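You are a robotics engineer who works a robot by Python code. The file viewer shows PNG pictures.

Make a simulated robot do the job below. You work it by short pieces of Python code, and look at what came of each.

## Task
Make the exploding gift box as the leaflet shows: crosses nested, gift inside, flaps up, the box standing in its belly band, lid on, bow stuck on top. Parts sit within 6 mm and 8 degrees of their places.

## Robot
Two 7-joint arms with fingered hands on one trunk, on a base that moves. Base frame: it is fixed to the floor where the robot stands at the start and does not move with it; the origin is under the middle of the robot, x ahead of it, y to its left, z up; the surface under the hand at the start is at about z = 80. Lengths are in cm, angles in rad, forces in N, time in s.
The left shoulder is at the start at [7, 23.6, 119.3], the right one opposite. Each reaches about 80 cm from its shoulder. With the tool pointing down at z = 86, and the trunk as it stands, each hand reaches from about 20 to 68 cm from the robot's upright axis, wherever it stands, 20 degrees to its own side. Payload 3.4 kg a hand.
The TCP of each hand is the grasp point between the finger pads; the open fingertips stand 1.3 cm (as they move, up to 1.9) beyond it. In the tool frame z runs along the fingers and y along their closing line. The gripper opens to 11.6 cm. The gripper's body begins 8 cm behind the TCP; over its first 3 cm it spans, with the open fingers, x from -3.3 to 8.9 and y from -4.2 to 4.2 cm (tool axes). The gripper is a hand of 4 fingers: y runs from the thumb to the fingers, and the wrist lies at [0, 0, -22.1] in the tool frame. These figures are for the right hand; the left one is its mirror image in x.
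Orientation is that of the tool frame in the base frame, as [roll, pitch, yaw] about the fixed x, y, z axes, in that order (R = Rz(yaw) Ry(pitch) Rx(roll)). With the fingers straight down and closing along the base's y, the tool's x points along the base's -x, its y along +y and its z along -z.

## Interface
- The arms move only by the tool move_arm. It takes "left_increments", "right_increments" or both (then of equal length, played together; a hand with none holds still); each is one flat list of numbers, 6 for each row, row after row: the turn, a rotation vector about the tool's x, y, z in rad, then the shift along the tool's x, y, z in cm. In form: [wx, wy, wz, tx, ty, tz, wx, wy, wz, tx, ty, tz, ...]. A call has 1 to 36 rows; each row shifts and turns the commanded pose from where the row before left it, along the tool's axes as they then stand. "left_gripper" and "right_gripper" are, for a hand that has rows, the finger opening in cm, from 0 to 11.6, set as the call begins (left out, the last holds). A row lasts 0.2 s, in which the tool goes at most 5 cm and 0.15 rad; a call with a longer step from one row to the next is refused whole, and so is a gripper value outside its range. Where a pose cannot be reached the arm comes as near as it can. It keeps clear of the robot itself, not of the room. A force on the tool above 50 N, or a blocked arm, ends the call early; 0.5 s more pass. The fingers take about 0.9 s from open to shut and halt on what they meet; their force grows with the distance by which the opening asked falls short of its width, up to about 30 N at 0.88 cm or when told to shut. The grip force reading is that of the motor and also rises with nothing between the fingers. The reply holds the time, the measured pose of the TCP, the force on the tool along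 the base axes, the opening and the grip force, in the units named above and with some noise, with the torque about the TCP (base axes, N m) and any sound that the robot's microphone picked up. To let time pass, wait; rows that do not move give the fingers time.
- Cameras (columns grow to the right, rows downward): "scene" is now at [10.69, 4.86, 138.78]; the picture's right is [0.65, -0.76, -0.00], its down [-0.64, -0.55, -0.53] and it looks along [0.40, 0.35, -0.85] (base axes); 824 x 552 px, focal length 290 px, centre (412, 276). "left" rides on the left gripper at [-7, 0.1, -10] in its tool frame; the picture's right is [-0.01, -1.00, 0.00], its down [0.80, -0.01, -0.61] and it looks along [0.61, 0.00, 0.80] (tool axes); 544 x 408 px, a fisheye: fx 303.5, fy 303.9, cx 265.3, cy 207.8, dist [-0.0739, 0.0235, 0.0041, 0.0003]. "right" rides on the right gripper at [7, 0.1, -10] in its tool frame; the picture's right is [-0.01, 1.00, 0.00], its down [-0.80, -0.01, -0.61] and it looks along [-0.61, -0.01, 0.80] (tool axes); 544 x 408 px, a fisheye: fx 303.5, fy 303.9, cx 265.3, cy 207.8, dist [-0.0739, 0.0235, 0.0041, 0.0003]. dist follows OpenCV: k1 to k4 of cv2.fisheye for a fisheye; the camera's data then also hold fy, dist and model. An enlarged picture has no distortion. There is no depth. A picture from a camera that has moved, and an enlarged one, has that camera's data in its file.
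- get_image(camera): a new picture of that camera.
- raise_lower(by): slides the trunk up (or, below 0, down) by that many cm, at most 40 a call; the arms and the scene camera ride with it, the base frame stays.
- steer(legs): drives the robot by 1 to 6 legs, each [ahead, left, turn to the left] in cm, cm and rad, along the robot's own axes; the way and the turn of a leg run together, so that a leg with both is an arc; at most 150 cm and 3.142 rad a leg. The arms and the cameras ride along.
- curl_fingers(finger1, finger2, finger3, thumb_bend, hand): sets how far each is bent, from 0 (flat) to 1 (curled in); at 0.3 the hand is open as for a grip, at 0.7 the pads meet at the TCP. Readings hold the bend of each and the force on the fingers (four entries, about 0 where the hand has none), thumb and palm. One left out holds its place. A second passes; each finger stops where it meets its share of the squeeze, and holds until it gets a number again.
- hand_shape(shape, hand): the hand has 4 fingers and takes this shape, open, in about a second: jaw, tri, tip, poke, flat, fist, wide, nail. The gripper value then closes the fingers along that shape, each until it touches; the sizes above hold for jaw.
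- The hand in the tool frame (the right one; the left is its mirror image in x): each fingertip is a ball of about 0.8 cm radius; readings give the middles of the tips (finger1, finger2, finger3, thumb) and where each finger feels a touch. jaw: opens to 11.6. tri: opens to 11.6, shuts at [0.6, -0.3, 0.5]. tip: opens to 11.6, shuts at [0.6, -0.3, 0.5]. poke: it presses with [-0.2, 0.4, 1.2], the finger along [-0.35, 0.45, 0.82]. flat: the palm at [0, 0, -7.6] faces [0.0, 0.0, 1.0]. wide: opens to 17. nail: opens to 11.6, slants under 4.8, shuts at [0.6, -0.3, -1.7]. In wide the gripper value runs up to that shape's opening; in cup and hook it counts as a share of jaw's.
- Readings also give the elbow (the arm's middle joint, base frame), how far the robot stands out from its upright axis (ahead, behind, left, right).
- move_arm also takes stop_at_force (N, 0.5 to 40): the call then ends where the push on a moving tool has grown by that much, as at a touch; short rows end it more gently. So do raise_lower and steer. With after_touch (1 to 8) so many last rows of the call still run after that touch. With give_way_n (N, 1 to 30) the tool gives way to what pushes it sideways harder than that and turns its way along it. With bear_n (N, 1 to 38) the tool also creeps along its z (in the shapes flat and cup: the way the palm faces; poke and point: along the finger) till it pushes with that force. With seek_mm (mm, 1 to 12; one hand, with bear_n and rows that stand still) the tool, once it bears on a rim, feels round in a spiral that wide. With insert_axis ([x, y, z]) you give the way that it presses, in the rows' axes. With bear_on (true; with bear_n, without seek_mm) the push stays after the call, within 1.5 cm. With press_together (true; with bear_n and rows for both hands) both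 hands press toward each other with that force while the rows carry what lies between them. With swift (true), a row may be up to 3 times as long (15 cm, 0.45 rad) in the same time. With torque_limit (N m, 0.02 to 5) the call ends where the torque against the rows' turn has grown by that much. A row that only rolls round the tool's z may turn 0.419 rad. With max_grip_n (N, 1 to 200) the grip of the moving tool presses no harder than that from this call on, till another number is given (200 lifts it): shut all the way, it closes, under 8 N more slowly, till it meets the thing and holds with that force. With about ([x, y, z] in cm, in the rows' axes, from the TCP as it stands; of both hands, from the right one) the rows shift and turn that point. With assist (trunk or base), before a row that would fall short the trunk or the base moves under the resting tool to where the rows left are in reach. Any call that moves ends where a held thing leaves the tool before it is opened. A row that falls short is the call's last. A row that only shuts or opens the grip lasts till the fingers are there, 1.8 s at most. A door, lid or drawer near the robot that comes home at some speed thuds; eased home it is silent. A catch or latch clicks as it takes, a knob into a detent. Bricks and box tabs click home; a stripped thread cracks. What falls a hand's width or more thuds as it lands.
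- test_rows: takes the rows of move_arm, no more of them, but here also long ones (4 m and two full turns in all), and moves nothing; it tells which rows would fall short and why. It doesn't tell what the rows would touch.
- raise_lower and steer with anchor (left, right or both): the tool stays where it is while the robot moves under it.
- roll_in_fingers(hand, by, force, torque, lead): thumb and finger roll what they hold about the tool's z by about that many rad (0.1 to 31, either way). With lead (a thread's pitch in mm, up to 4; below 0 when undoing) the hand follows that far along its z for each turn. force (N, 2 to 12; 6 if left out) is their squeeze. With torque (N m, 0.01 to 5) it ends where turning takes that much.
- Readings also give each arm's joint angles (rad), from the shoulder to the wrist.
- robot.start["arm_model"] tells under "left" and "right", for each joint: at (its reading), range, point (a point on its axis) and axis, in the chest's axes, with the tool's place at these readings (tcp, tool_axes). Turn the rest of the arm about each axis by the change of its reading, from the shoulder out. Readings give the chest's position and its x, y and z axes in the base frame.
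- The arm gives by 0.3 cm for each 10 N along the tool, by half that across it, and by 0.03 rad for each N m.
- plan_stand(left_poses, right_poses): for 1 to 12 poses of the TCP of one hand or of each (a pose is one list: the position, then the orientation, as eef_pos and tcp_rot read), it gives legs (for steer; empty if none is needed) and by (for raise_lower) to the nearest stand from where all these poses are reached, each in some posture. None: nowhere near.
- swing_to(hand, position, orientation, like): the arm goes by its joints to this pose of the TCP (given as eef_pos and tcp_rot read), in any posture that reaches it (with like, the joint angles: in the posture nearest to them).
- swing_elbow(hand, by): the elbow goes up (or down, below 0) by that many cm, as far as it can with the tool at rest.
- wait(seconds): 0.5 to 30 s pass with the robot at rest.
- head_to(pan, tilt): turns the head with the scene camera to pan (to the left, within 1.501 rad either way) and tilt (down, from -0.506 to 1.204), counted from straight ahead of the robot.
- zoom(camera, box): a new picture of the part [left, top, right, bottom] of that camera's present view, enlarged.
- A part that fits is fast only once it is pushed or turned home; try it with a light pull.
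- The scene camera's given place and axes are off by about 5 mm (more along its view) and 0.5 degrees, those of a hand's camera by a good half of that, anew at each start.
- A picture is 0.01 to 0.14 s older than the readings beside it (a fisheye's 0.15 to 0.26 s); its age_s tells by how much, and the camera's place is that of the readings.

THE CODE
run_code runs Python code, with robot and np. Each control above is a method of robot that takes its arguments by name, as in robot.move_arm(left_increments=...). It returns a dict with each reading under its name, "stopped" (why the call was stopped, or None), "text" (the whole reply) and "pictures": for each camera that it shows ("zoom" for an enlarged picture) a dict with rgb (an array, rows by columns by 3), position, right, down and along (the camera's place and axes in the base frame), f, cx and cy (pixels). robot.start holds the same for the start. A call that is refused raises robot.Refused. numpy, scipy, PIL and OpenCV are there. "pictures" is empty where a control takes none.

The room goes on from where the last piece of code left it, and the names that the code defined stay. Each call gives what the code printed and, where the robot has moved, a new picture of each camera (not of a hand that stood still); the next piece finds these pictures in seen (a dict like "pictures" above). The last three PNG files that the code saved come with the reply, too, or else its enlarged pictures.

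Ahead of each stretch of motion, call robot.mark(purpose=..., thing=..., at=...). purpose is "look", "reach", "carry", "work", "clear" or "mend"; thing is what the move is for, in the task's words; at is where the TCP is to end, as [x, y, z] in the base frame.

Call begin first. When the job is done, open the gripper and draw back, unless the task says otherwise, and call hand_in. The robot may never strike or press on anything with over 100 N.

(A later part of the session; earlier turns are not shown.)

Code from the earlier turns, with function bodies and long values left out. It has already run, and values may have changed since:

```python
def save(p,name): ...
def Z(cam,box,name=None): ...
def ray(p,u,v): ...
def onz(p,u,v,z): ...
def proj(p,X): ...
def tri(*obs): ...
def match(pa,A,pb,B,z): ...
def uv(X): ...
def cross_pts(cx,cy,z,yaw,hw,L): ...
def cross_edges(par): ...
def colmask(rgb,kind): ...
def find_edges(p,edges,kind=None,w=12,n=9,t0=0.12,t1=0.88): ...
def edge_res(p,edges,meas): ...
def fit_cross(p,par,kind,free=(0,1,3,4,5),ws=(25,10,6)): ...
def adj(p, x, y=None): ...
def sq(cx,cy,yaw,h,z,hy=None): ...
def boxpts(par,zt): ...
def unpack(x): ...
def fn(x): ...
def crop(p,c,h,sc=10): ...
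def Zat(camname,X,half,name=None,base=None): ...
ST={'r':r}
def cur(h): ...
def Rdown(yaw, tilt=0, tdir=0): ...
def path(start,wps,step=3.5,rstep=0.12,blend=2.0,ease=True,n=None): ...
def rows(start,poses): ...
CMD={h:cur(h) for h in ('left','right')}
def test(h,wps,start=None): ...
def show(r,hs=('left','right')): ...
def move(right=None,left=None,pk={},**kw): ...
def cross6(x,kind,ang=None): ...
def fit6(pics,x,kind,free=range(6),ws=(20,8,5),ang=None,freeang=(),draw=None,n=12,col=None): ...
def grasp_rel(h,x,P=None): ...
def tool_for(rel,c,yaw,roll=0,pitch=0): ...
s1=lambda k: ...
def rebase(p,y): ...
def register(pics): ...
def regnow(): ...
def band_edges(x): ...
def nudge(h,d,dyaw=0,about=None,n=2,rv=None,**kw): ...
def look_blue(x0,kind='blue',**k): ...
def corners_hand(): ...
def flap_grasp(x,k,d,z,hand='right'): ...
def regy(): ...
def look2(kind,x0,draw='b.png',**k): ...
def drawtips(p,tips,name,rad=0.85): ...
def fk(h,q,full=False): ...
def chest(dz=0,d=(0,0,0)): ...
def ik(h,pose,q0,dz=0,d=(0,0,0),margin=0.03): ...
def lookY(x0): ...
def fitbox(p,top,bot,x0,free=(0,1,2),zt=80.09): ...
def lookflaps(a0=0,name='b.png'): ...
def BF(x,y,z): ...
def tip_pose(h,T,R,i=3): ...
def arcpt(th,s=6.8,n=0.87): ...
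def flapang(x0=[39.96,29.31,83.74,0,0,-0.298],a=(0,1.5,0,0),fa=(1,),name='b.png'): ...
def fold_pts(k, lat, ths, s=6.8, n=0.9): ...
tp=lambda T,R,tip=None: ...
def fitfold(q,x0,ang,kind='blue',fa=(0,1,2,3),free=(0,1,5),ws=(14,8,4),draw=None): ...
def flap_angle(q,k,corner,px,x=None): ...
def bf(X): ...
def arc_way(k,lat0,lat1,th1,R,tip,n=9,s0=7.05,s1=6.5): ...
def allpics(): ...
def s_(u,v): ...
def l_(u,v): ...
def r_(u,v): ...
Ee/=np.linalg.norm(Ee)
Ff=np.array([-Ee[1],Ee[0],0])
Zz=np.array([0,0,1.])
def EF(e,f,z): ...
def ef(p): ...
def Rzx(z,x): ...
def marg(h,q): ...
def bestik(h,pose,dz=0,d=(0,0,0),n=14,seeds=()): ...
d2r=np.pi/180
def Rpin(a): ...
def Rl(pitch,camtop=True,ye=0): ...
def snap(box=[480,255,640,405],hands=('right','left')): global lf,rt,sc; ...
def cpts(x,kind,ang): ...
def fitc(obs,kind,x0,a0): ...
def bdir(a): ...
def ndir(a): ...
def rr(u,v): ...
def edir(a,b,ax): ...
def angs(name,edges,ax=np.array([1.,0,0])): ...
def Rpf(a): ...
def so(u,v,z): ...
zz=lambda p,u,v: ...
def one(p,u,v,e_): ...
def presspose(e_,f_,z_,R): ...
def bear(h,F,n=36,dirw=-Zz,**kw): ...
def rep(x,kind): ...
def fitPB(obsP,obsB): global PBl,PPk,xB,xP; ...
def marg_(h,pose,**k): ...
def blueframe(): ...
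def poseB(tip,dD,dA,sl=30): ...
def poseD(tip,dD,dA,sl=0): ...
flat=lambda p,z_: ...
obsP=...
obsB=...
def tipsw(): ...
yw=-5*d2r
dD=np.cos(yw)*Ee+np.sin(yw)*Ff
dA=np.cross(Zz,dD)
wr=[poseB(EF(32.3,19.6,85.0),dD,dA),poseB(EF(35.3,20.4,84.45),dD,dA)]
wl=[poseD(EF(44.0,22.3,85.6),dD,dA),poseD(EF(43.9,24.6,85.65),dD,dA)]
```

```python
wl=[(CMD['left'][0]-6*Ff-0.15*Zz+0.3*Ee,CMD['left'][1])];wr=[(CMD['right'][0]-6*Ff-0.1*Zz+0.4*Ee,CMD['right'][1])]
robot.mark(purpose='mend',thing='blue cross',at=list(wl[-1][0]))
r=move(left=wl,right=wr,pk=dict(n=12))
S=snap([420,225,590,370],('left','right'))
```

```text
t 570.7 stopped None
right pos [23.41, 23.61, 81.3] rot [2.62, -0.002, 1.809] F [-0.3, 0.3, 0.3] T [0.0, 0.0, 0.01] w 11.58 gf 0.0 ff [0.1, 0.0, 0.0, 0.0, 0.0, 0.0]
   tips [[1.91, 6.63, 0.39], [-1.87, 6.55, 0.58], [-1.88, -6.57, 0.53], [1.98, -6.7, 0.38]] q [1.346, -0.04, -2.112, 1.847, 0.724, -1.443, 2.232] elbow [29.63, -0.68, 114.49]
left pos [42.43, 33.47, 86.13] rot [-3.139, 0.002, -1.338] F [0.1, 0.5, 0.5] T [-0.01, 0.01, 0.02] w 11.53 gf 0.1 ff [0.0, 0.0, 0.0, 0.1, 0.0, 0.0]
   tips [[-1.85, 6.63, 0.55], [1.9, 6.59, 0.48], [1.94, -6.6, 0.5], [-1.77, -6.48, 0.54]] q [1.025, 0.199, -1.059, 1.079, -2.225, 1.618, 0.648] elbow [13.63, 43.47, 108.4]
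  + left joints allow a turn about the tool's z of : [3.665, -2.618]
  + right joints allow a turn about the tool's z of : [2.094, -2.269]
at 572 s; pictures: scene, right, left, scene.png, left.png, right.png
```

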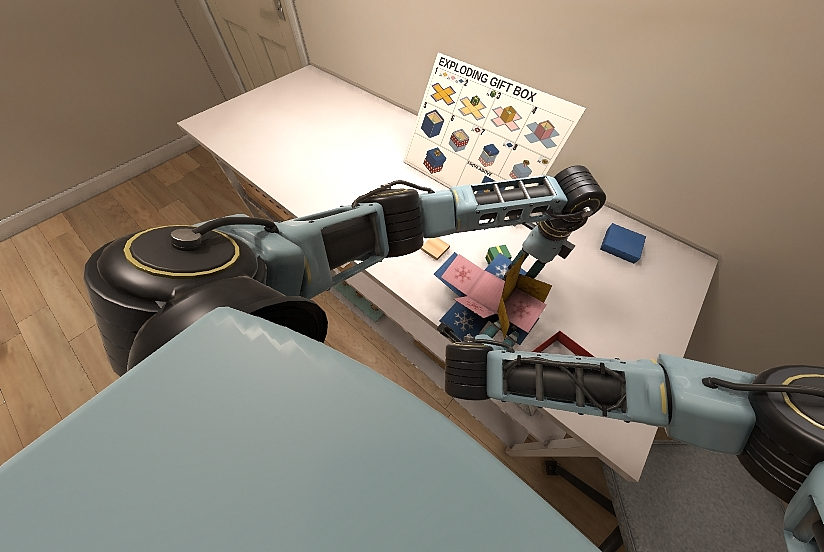

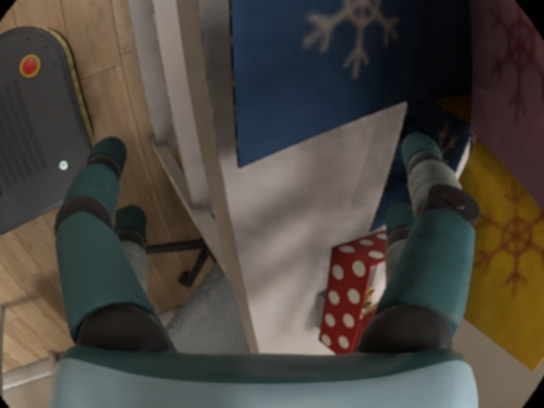

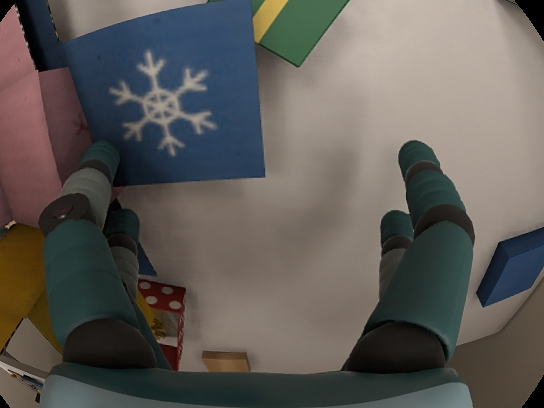

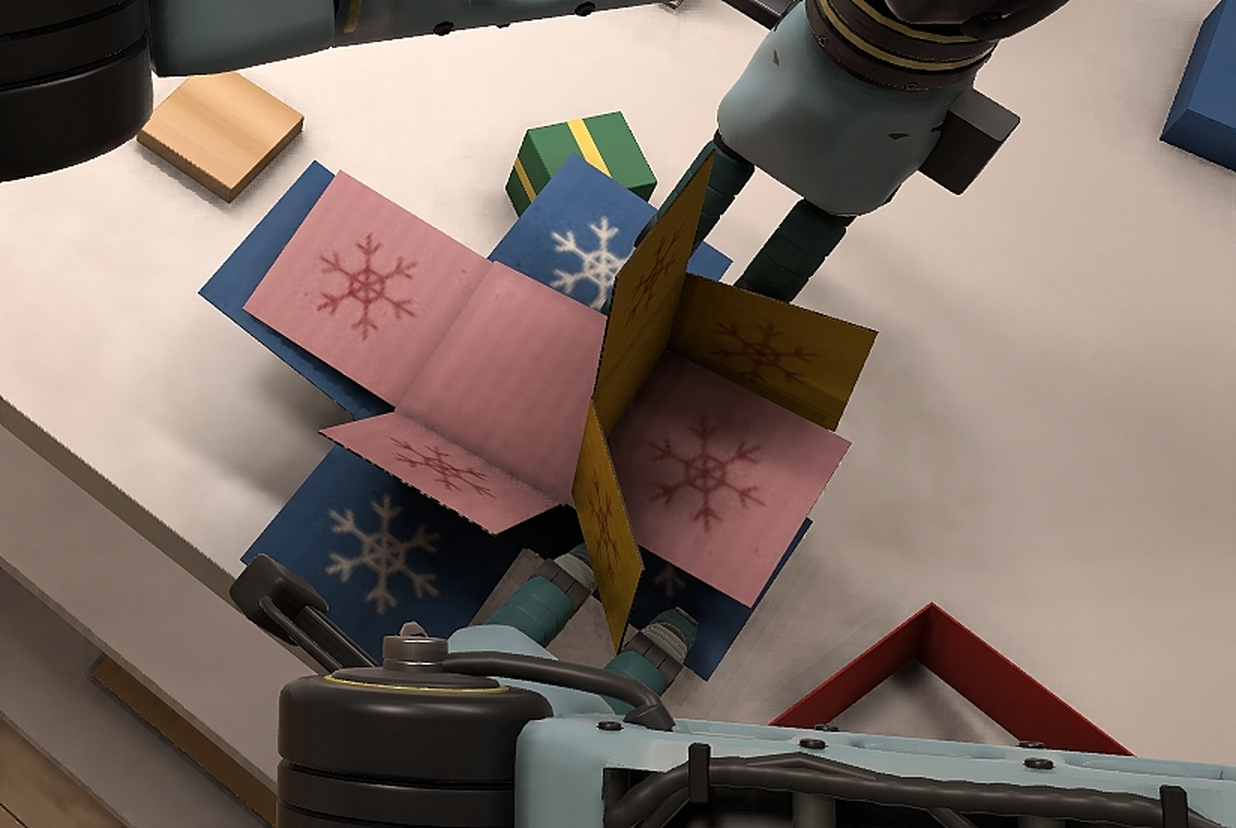

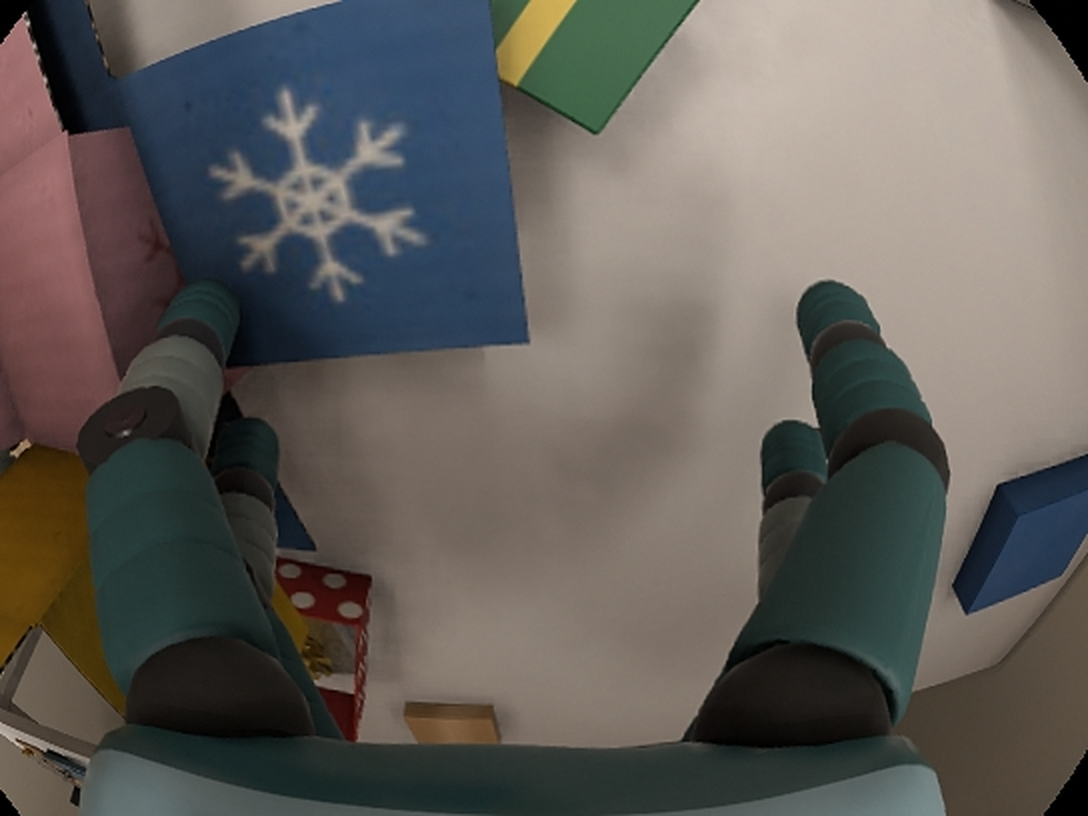

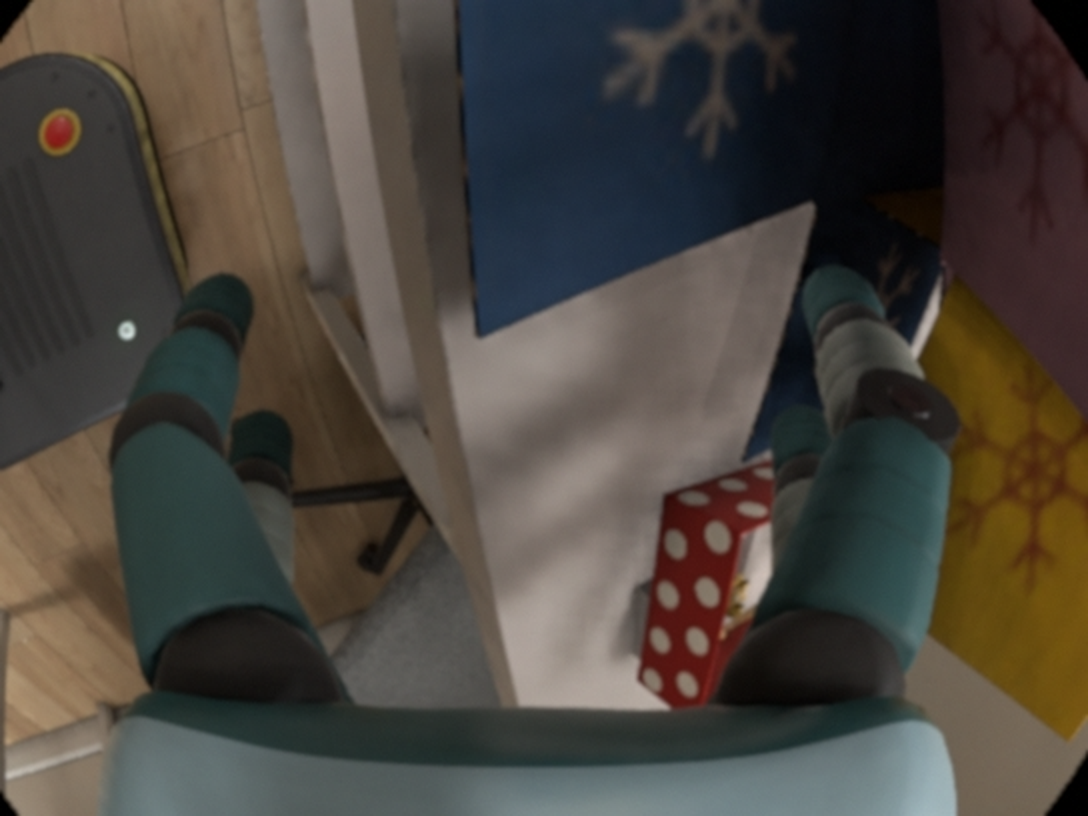

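```python
obsP={'AtD':[s_(340,170)],'AtB':[s_(244,308)],'CtD':[s_(851,443)],'CtB':[s_(753,607)],'BtA':[s_(318,431)],'BtC':[s_(495,534)],'BhA':[s_(394,410)],'BhC':[s_(563,504)],'DhA':[l_(68,133),s_(493,261)]}
obsB={'AtD':[s_(315,160)],'AtB':[s_(198,292)],'BtA':[s_(240,558)],'BtC':[r_(480,337)],'BhC':[r_(812,202),s_(524,548)],'CtB':[s_(708,681),r_(744,458)],'CtD':[s_(810,519),l_(316,550)],'DtC':[l_(529,343),s_(732,262)],'DtA':[s_(575,154)],'DhA':[l_(118,77)]}
fitPB(obsP,obsB);tipsw()
```

```text
[0.01 0.07 0.01 0.04 0.01 0.02 0.13 0.07 0.06 0.17]
pink c [39.8  21.82 86.79] n [-0.25  0.17  0.95] D [0.97 0.05 0.25] ang DABC [-107.   15.   59.   -2.]
   {'DhC': [43.3, 18.6, 88.3], 'DhA': [43.3, 25.4, 87.1], 'BhC': [36.3, 18.2, 86.5], 'BhA': [36.3, 25.1, 85.3], 'DtC': [43.0, 17.3, 81.3], 'DtA': [43.0, 24.2, 80.1], 'CtD': [43.3, 11.4, 89.2], 'CtB': [36.6, 11.1, 87.5]}
[0.02 0.03 0.06 0.03 0.2  0.07 0.08 0.19 0.22 0.05 0.04 0.07 0.05 0.03]
blue c [39.31 22.34 84.36] n [-0.09 -0.1   0.99] D [ 1.   -0.    0.09] ang DABC [-2.  6. 12.  0.]
   {'DhC': [43.3, 18.5, 84.3], 'DhA': [43.3, 26.2, 85.1], 'BhC': [35.4, 18.5, 83.6], 'BhA': [35.3, 26.2, 84.4], 'DtC': [51.1, 18.5, 84.8], 'DtA': [51.0, 26.2, 85.6], 'CtD': [43.2, 10.6, 83.6], 'CtB': [35.5, 10.6, 82.9]}
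{'DhC': [2.62, -2.89, -3.79], 'DhA': [3.14, 4.56, -1.75], 'ChD': [2.49, -3.0, -3.8], 'ChB': [-5.14, -2.82, -2.51], 'AhB': [-4.6, 4.86, -0.42]}
left [[44.5, 20.6, 85.6], [44.2, 16.8, 85.6], [57.3, 15.6, 85.6], [57.5, 19.3, 85.6]]
right [[35.8, 16.2, 84.3], [35.5, 12.5, 84.1], [24.2, 13.5, 77.6], [24.3, 17.4, 77.6]]
at 572 s; pictures: none, as the robot has not moved
```

```python
dD,dA=Ee,Ff
wl=[poseD(EF(44.5,19.2,86.5),dD,dA),poseD(EF(44.4,22.3,86.5),dD,dA),poseD(EF(44.25,22.4,85.45),dD,dA)]
wr=[poseB(EF(36.05,14.6,84.15),dD,dA)]
robot.mark(purpose='mend',thing='blue cross',at=list(wl[-1][0]-2*Ff))
r=move(left=wl,right=wr,pk=dict(n=9))
r=move(left=[(CMD['left'][0]-2*Ff-0.2*Zz,CMD['left'][1])],right=[(CMD['right'][0]-2*Ff-0.15*Zz,CMD['right'][1])],pk=dict(n=6))
S=snap([420,225,590,370],('left','right'))
```

```text
t 574.3 stopped None
right pos [23.74, 23.27, 81.21] rot [2.617, -0.004, 1.894] F [0.0, 0.2, 0.2] T [0.0, -0.01, -0.02] w 11.58 gf 0.1 ff [0.3, 0.0, 0.0, 0.0, 0.1, 0.0]
   tips [[1.86, 6.74, 0.51], [-1.87, 6.55, 0.58], [-1.88, -6.57, 0.53], [1.98, -6.7, 0.38]] q [1.368, -0.005, -2.136, 1.887, 0.688, -1.389, 2.18] elbow [29.96, -1.18, 114.7]
left pos [40.96, 37.64, 86.18] rot [-3.14, 0.0, -1.247] F [-0.4, 0.6, 2.2] T [0.0, 0.16, -0.02] w 11.53 gf 0.0 ff [2.5, 0.0, 0.0, 0.1, 0.0, 0.0]
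   tips [[-1.93, 6.72, 0.5], [1.9, 6.59, 0.48], [1.94, -6.6, 0.5], [-1.77, -6.48, 0.54]] q [0.993, 0.319, -1.028, 1.168, -2.204, 1.628, 0.691] elbow [11.66, 46.24, 108.38]
  + left_touch : [[-1.88, 6.64, 1.1], None, None, None]
  + left joints allow a turn about the tool's z of : [3.665, -2.618]
  + right joints allow a turn about the tool's z of : [2.094, -2.094]
t 576.3 stopped None
right pos [24.29, 21.6, 81.05] rot [2.617, -0.004, 1.894] F [-0.1, 0.1, 0.0] T [0.0, 0.02, 0.0] w 11.58 gf 0.0 ff [0.0, 0.1, 0.0, 0.0, 0.0, 0.1]
   tips [[1.86, 6.74, 0.51], [-1.87, 6.55, 0.58], [-1.88, -6.57, 0.53], [1.98, -6.7, 0.38]] q [1.395, 0.044, -2.168, 1.941, 0.667, -1.372, 2.203] elbow [30.89, -2.43, 115.48]
left pos [41.63, 35.64, 85.96] rot [3.141, 0.002, -1.247] F [-0.2, 0.5, 1.0] T [0.02, 0.08, -0.01] w 11.47 gf 0.0 ff [1.1, 0.0, 0.0, 0.0, 0.0, 0.1]
   tips [[-1.88, 6.65, 0.39], [1.9, 6.59, 0.48], [1.94, -6.6, 0.5], [-1.77, -6.48, 0.54]] q [1.005, 0.264, -1.044, 1.122, -2.215, 1.62, 0.709] elbow [12.41, 44.91, 108.32]
  + left_touch : [[-1.84, 6.52, 1.05], None, None, None]
  + left joints allow a turn about the tool's z of : [3.665, -2.443]
  + right joints allow a turn about the tool's z of : [2.269, -2.094]
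at 577 s; pictures: scene, right, left, scene.png, left.png, right.png
```

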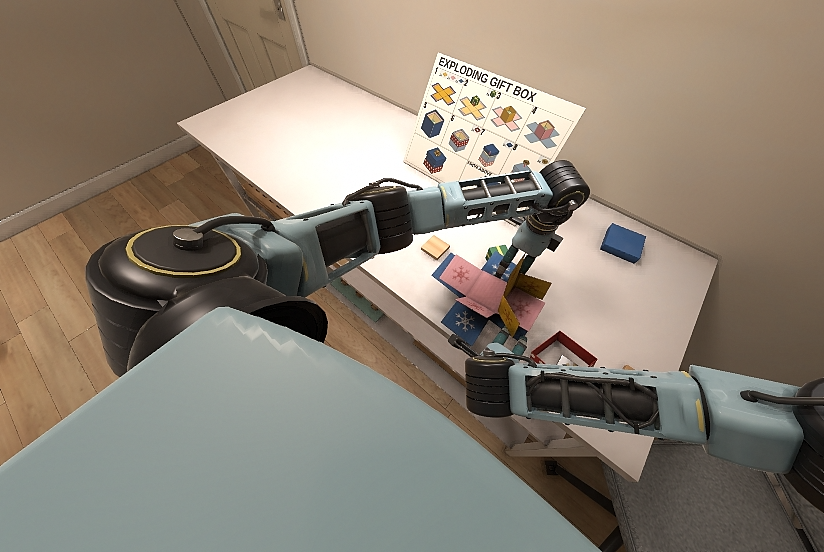

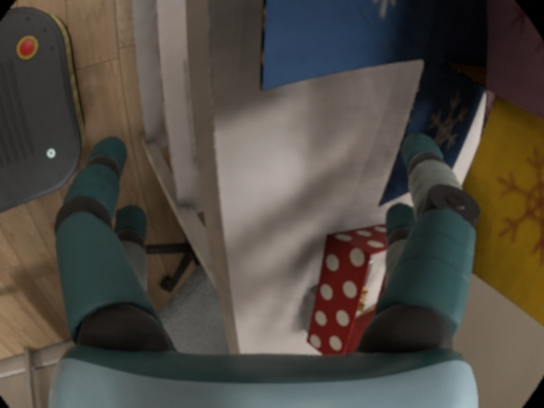

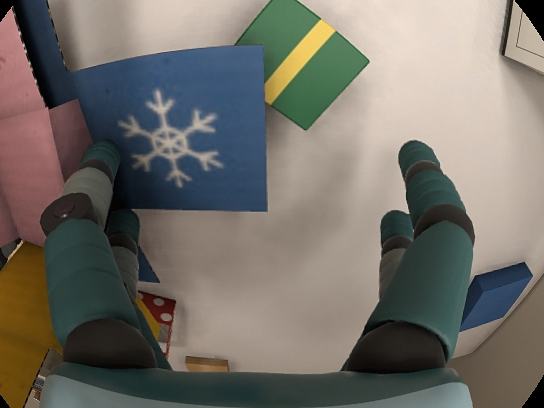

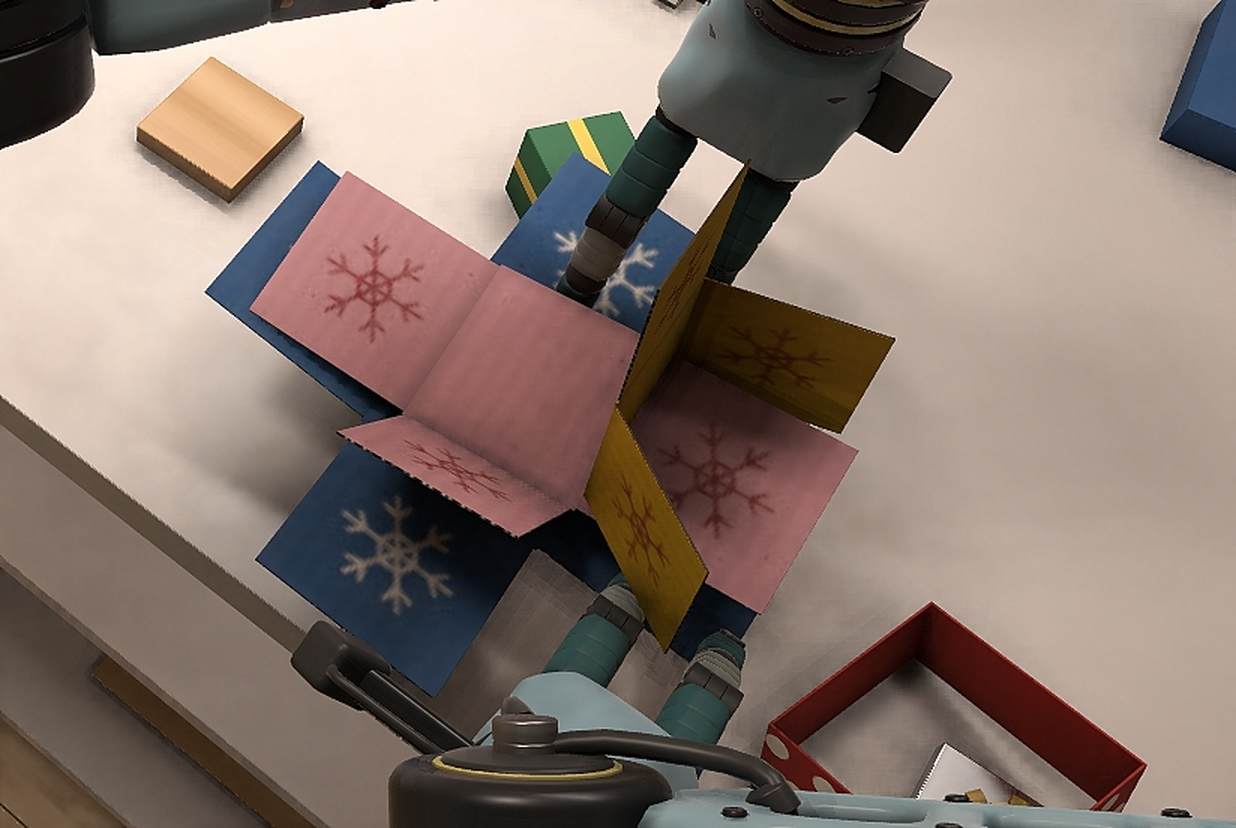

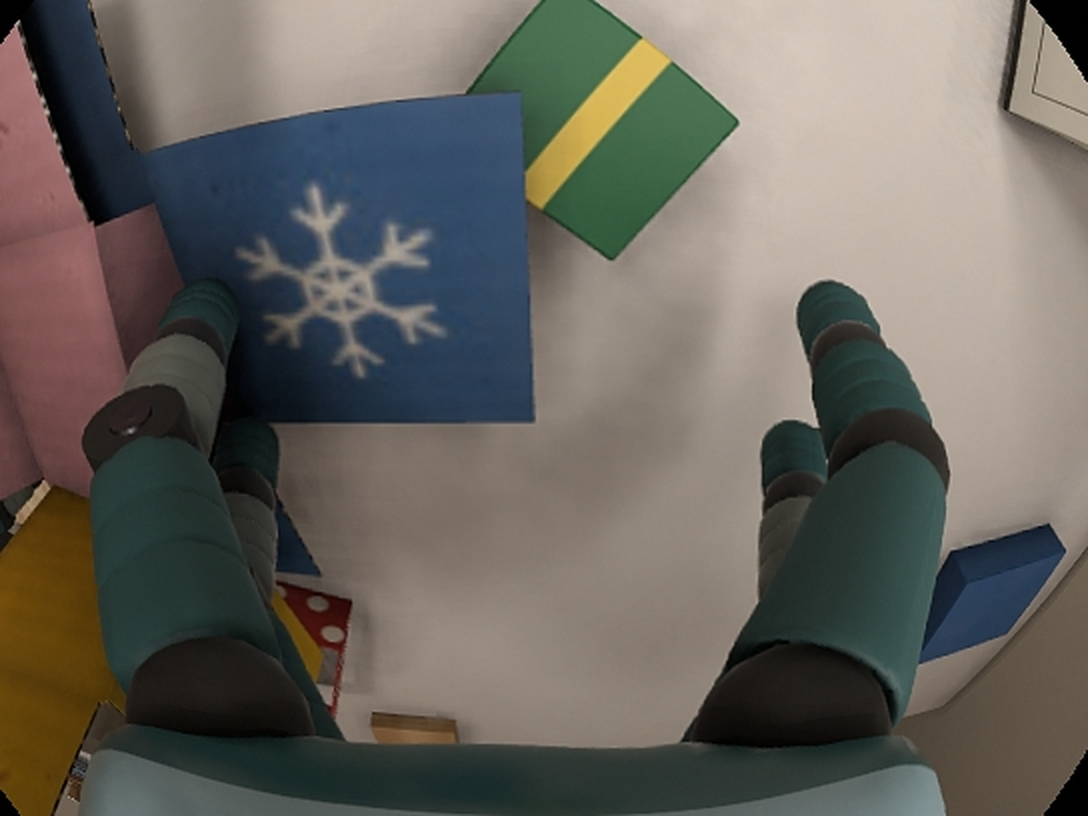

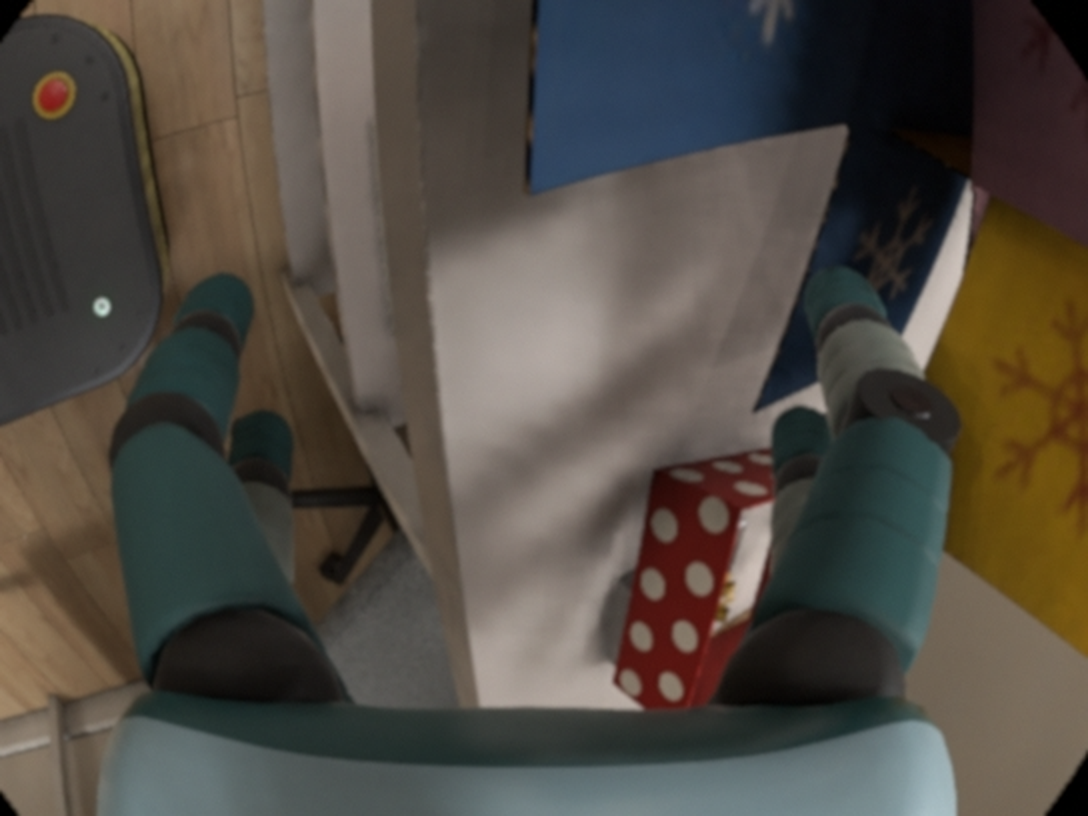

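```python
obsP={'AtD':[s_(346,171)],'AtB':[s_(250,308)],'CtD':[s_(858,451)],'CtB':[s_(761,614)],'BtA':[s_(337,431)],'BtC':[s_(518,537)],'BhA':[s_(403,413)],'BhC':[s_(574,509)],'DhA':[l_(94,224),s_(499,264)]}
obsB={'AtD':[s_(319,161)],'AtB':[s_(205,292)],'BtA':[s_(255,558)],'BtC':[r_(531,194),s_(435,696)],'BhC':[r_(846,126),s_(536,549)],'CtB':[r_(753,412)],'CtD':[l_(322,576)],'DtC':[l_(535,422)],'DtA':[s_(577,152),l_(521,93)],'DhA':[l_(142,153)]}
fitPB(obsP,obsB);tipsw()
X,e=tri(l_(739,123),s_(622,111));print('gift top far',ef(X).round(2),e)
for uv in ((739,123),(612,261),(467,93),(527,198)): print(ef(onz(*l_(*uv),84.43)).round(2))
```

```text
[0.03 0.09 0.03 0.   0.01 0.03 0.05 0.12 0.07 0.17]
pink c [39.81 21.51 86.82] n [-0.24  0.12  0.96] D [0.97 0.06 0.23] ang DABC [-107.   14.   60.   -3.]
   {'DhC': [43.4, 18.2, 88.1], 'DhA': [43.2, 25.2, 87.2], 'BhC': [36.4, 17.8, 86.4], 'BhA': [36.2, 24.8, 85.5], 'DtC': [43.0, 17.3, 81.1], 'DtA': [42.8, 24.3, 80.2], 'CtD': [43.6, 11.1, 88.6], 'CtB': [36.8, 10.7, 87.0]}
[0.07 0.03 0.04 0.02 0.03 0.02 0.13 0.11 0.04 0.13 0.21 0.18 0.03]
blue c [39.36 22.12 84.59] n [-0.05 -0.13  0.99] D [1.   0.02 0.05] ang DABC [-1.  5. 13. -1.]
   {'DhC': [43.5, 18.4, 84.3], 'DhA': [43.2, 26.0, 85.3], 'BhC': [35.5, 18.2, 83.9], 'BhA': [35.3, 25.9, 84.9], 'DtC': [51.2, 18.6, 84.5], 'DtA': [51.0, 26.2, 85.5], 'CtD': [43.6, 10.6, 83.1], 'CtB': [35.8, 10.4, 82.7]}
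{'DhC': [2.78, -2.89, -3.67], 'DhA': [3.23, 4.6, -1.73], 'ChD': [2.66, -3.0, -3.68], 'ChB': [-4.96, -2.91, -2.25], 'AhB': [-4.5, 4.8, -0.26]}
left [[44.2, 22.3, 85.6], [44.2, 18.6, 85.5], [57.4, 18.5, 85.4], [57.3, 22.2, 85.4]]
right [[36.0, 14.5, 84.0], [35.9, 10.8, 83.8], [24.5, 10.8, 77.3], [24.3, 14.7, 77.4]]
gift top far [54.81 25.92 84.95] [0.04, 0.04]
[54.97 25.88 84.43]
[52.65 22.76 84.43]
[49.85 26.21 84.43]
[50.94 24.07 84.43]
at 577 s; pictures: none, as the robot has not moved
```

```python
yw=1*d2r;dD=np.cos(yw)*Ee+np.sin(yw)*Ff;dA=np.cross(Zz,dD)
wl=[poseD(EF(41.5,21.6,85.8),dD,dA)]
wr=[poseB(EF(33.7,15.2,84.45),dD,dA)]
robot.mark(purpose='mend',thing='blue cross',at=list(wl[-1][0]))
r=move(left=wl,right=wr,pk=dict(n=10))
S=snap([420,225,590,370],('left','right'))
```

```text
t 580.2 stopped None
right pos [21.37, 23.07, 81.53] rot [2.617, 0.001, 1.914] F [-0.2, 0.3, 0.3] T [0.03, -0.04, 0.03] w 11.58 gf 0.1 ff [0.4, 0.3, 0.1, 0.1, 0.0, 0.0]
   tips [[1.89, 6.57, 0.49], [-1.87, 6.55, 0.58], [-1.88, -6.57, 0.53], [1.98, -6.7, 0.38]] q [1.353, -0.042, -2.14, 1.92, 0.682, -1.436, 2.215] elbow [29.21, -0.31, 114.44]
left pos [38.74, 36.16, 86.37] rot [-3.137, -0.001, -1.23] F [0.8, -0.2, -0.2] T [0.0, -0.01, 0.0] w 11.48 gf 0.0 ff [0.0, 0.2, 0.0, 0.0, 0.0, 0.0]
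   tips [[-1.91, 6.6, 0.45], [1.9, 6.59, 0.48], [1.94, -6.6, 0.5], [-1.77, -6.48, 0.54]] q [0.923, 0.365, -1.002, 1.337, -2.231, 1.676, 0.791] elbow [9.77, 47.25, 106.96]
  + left_touch : [None, [1.89, 7.34, 0.52], None, None]
  + right_touch : [[1.51, 6.73, -2.27], None, None, None]
  + left joints allow a turn about the tool's z of : [3.84, -2.443]
  + right joints allow a turn about the tool's z of : [2.094, -1.92]
at 581 s; pictures: scene, right, left, scene.png, left.png, right.png
```

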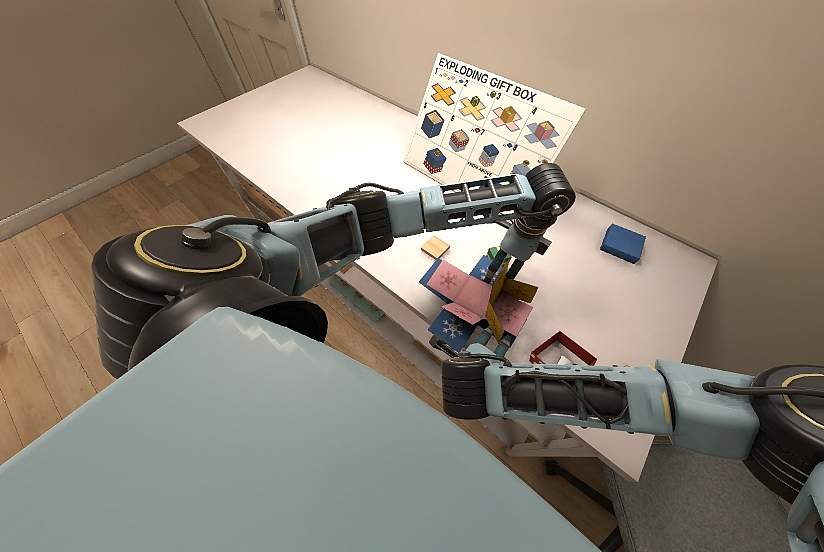

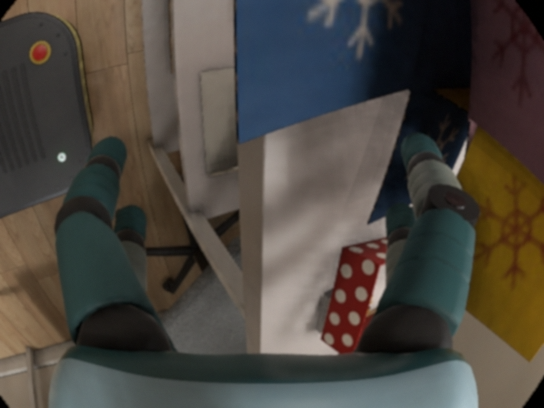

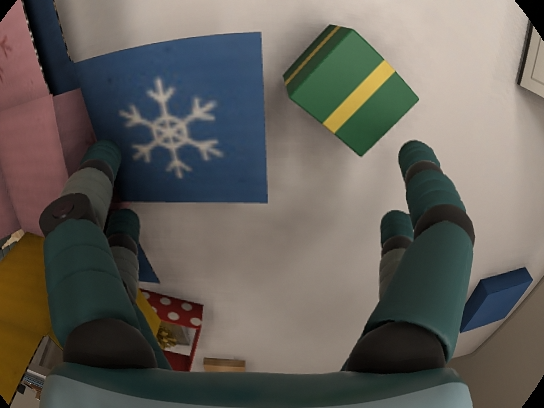

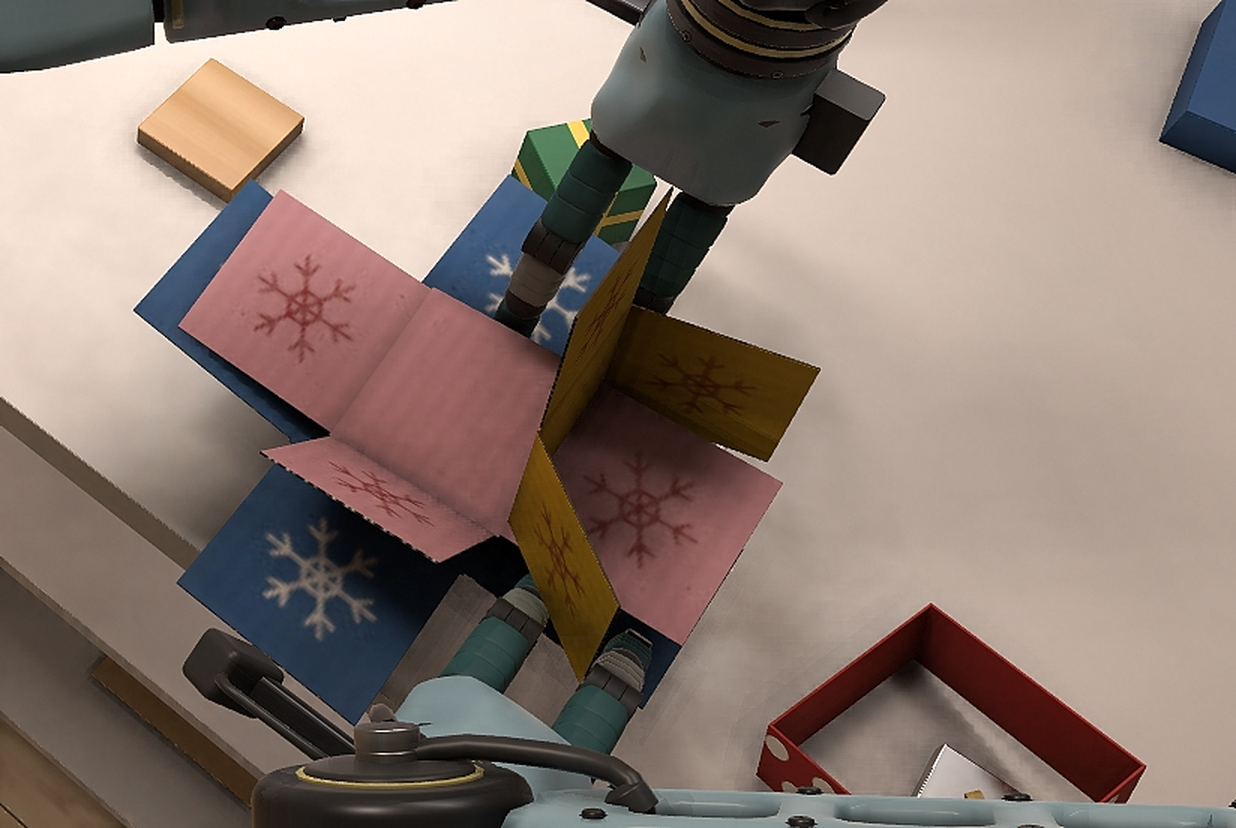

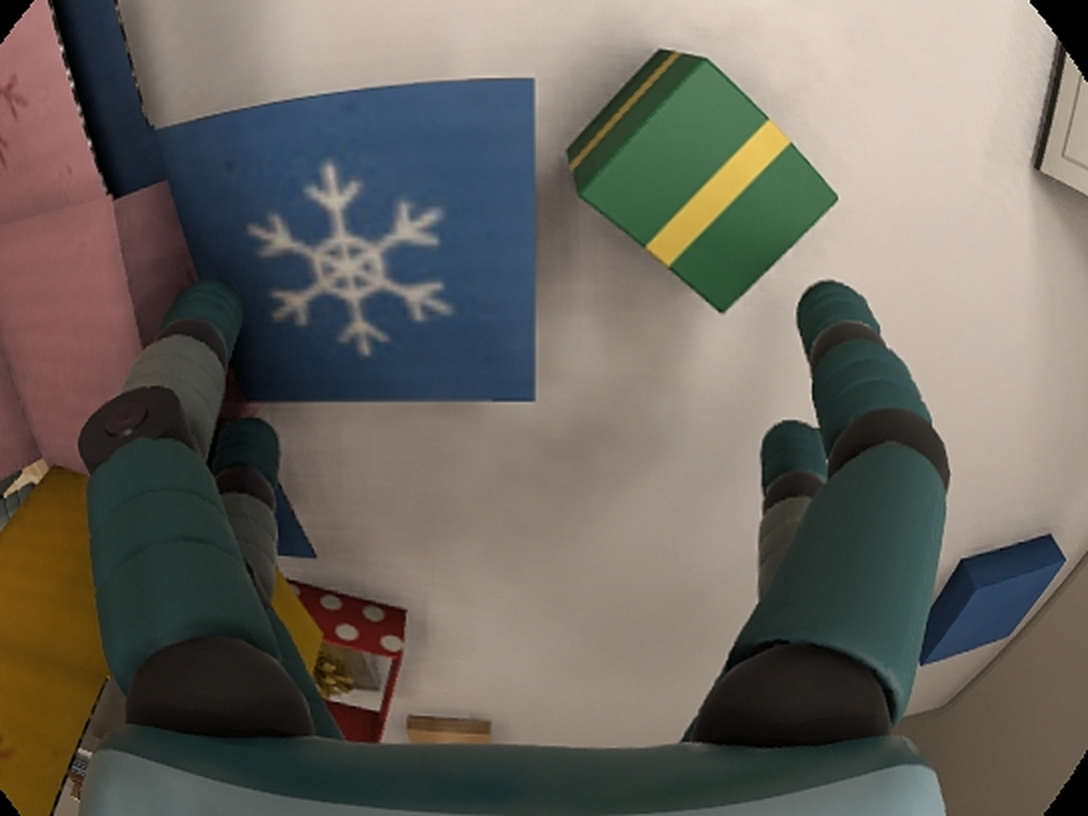

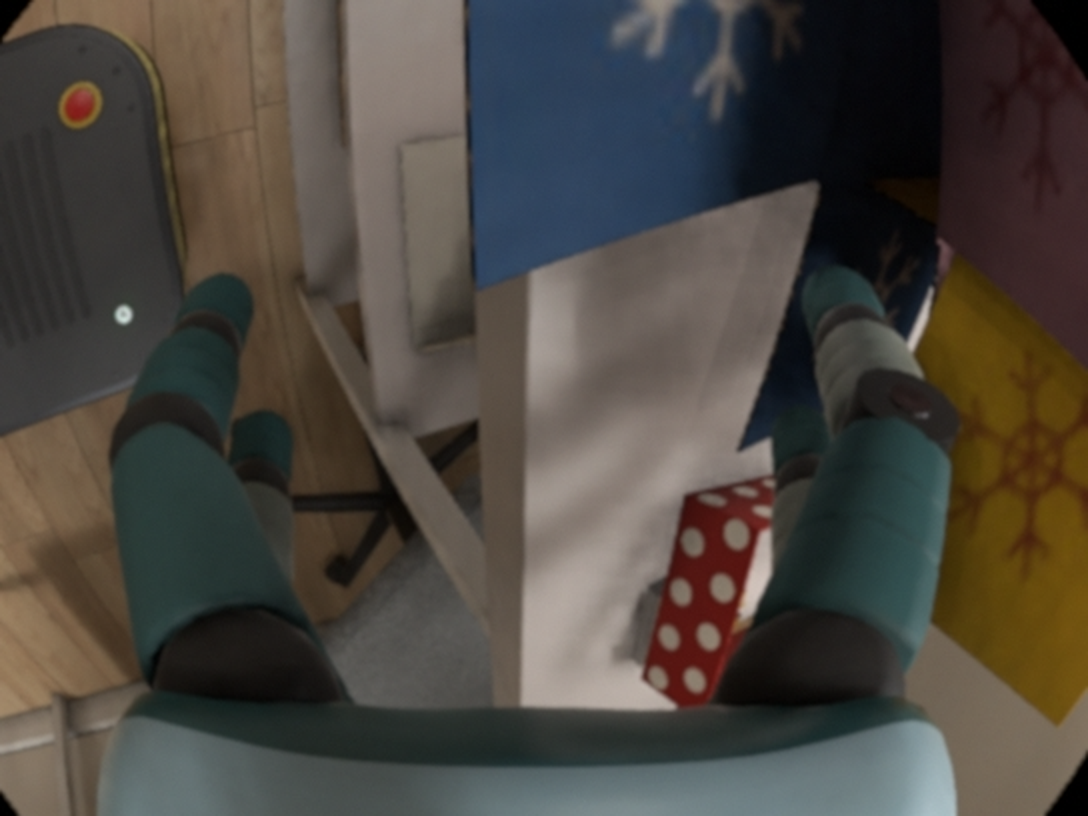

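```python
obsP={'AtD':[s_(279,190)],'AtB':[s_(178,326)],'CtD':[s_(782,483)],'CtB':[s_(681,646)],'BtA':[s_(260,452)],'BtC':[s_(438,562)],'BhA':[s_(329,435)],'BhC':[s_(499,535)],'DhA':[l_(113,198),s_(431,288)]}
obsB={'AtD':[s_(253,179)],'AtB':[s_(133,310)],'BtA':[s_(176,582)],'BtC':[r_(478,289)],'BhC':[r_(818,183),s_(462,574)],'CtB':[r_(737,452)],'CtD':[l_(318,557)],'DtC':[l_(535,401)],'DtA':[s_(508,174),l_(534,78)],'DhA':[l_(156,130)]}
fitPB(obsP,obsB);tipsw()
```

```text
[0.03 0.07 0.05 0.03 0.02 0.03 0.07 0.16 0.09 0.12]
pink c [37.23 23.07 86.81] n [-0.21  0.1   0.97] D [0.98 0.05 0.2 ] ang DABC [-107.   14.   60.   -3.]
   {'DhC': [40.8, 19.8, 87.9], 'DhA': [40.7, 26.7, 87.2], 'BhC': [33.8, 19.4, 86.5], 'BhA': [33.6, 26.4, 85.7], 'DtC': [40.2, 19.0, 80.9], 'DtA': [40.0, 25.9, 80.1], 'CtD': [41.0, 12.6, 88.3], 'CtB': [34.2, 12.3, 86.9]}
[0.15 0.09 0.16 0.08 0.15 0.12 0.1  0.05 0.06 0.08 0.1  0.03]
blue c [36.68 23.7  84.6 ] n [ 0.01 -0.17  0.99] D [ 1.    0.03 -0.01] ang DABC [3. 5. 9. 3.]
   {'DhC': [40.8, 20.0, 83.9], 'DhA': [40.6, 27.6, 85.2], 'BhC': [32.8, 19.8, 84.0], 'BhA': [32.6, 27.4, 85.3], 'DtC': [48.6, 20.2, 84.3], 'DtA': [48.3, 27.8, 85.6], 'CtD': [40.9, 12.2, 83.0], 'CtB': [33.2, 11.9, 83.0]}
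{'DhC': [2.75, -2.8, -3.86], 'DhA': [3.14, 4.65, -1.77], 'ChD': [2.63, -2.92, -3.87], 'ChB': [-4.94, -2.99, -2.23], 'AhB': [-4.54, 4.69, -0.08]}
left [[41.6, 23.7, 85.9], [41.7, 19.9, 85.9], [54.9, 20.0, 85.9], [54.7, 23.7, 85.9]]
right [[33.5, 17.0, 84.4], [33.6, 13.2, 84.3], [22.2, 13.0, 77.8], [22.0, 16.9, 77.8]]
at 581 s; pictures: none, as the robot has not moved
```

```python
robot.mark(purpose='mend',thing='blue cross',at=list(poseD(EF(41.55,23.9,84),dD,dA)[0]))
r=robot.curl_fingers(thumb_bend=0.08,hand='left');ST['r']=r;print(r['left_fingertips'],r['left_bend'])
wl=[poseD(EF(42.0,22.0,86.7),dD,dA),poseD(EF(42.0,23.9,86.7),dD,dA),poseD(EF(41.55,23.9,85.6),dD,dA)]
r=move(left=wl,pk=dict(n=7));tipsw()
def press2(zl,zr,n=25,el=41.55,fl=23.9,er=33.7,fr=15.2):
    r=move(left=[poseD(EF(el,fl,zl),dD,dA)],right=[poseB(EF(er,fr,zr),dD,dA)],pk=dict(n=n,ease=False));tipsw();return r
r=press2(83.9,83.6)
S=snap([420,225,590,370],('left','right'))
```

```text
[[-1.91, 6.6, 0.45], [1.9, 6.59, 0.48], [1.94, -6.6, 0.5], [-1.87, -8.53, -0.55]] [0.3, 0.3, 0.3, 0.15]
t 584.6 stopped None
left pos [38.0, 38.24, 86.27] rot [-3.139, -0.001, -1.23] F [0.4, 0.2, -0.1] T [-0.01, -0.04, 0.0] w 13.64 gf 0.0 ff [0.1, 0.0, 0.1, 0.0, 0.0, 0.0]
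   tips [[-1.91, 6.6, 0.45], [1.9, 6.59, 0.48], [1.94, -6.6, 0.5], [-1.87, -8.53, -0.55]] q [0.909, 0.424, -0.991, 1.365, -2.213, 1.667, 0.761] elbow [9.02, 48.46, 107.05]
  + left joints allow a turn about the tool's z of : [3.84, -2.443]
left [[41.6, 25.9, 85.8], [41.7, 22.1, 85.8], [54.9, 22.2, 85.8], [56.7, 26.1, 86.8]]
right [[33.7, 17.2, 84.2], [33.8, 13.4, 84.2], [22.4, 13.2, 77.6], [22.1, 17.1, 77.7]]
t 590.0 stopped None
right pos [21.28, 23.18, 80.63] rot [2.611, -0.005, 1.913] F [-1.3, -0.4, 4.4] T [0.22, -0.23, -0.03] w 11.58 gf 0.1 ff [4.9, 0.0, 0.0, 0.0, 0.0, 0.0]
   tips [[1.87, 6.78, 0.39], [-1.87, 6.55, 0.58], [-1.88, -6.57, 0.53], [1.98, -6.7, 0.38]] q [1.332, -0.049, -2.157, 1.897, 0.658, -1.428, 2.224] elbow [29.01, -0.51, 113.77]
left pos [37.87, 38.14, 84.98] rot [3.124, 0.004, -1.23] F [2.1, 0.0, 13.3] T [-0.09, 0.93, 0.06] w 14.38 gf 7.9 ff [14.2, 1.1, 0.0, 0.0, 0.0, 0.0]
   tips [[-1.97, 7.31, 0.28], [1.88, 6.68, 0.41], [1.94, -6.6, 0.5], [-1.87, -8.53, -0.55]] q [0.909, 0.401, -1.004, 1.304, -2.213, 1.649, 0.738] elbow [9.61, 47.73, 106.79]
  + left_touch : [[-1.95, 7.51, 0.66], [1.79, 6.55, 1.08], None, None]
  + right_touch : [[1.96, 6.53, 0.95], None, None, None]
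  + left joints allow a turn about the tool's z of : [3.84, -2.443]
  + right joints allow a turn about the tool's z of : [2.094, -1.92]
left [[40.7, 25.9, 84.8], [41.4, 22.0, 84.7], [54.7, 22.2, 84.4], [56.6, 26.0, 85.4]]
right [[33.6, 17.1, 83.7], [33.6, 13.4, 83.4], [22.2, 13.2, 76.8], [22.0, 17.0, 76.9]]
at 591 s; pictures: scene, right, left, scene.png, left.png, right.png
```

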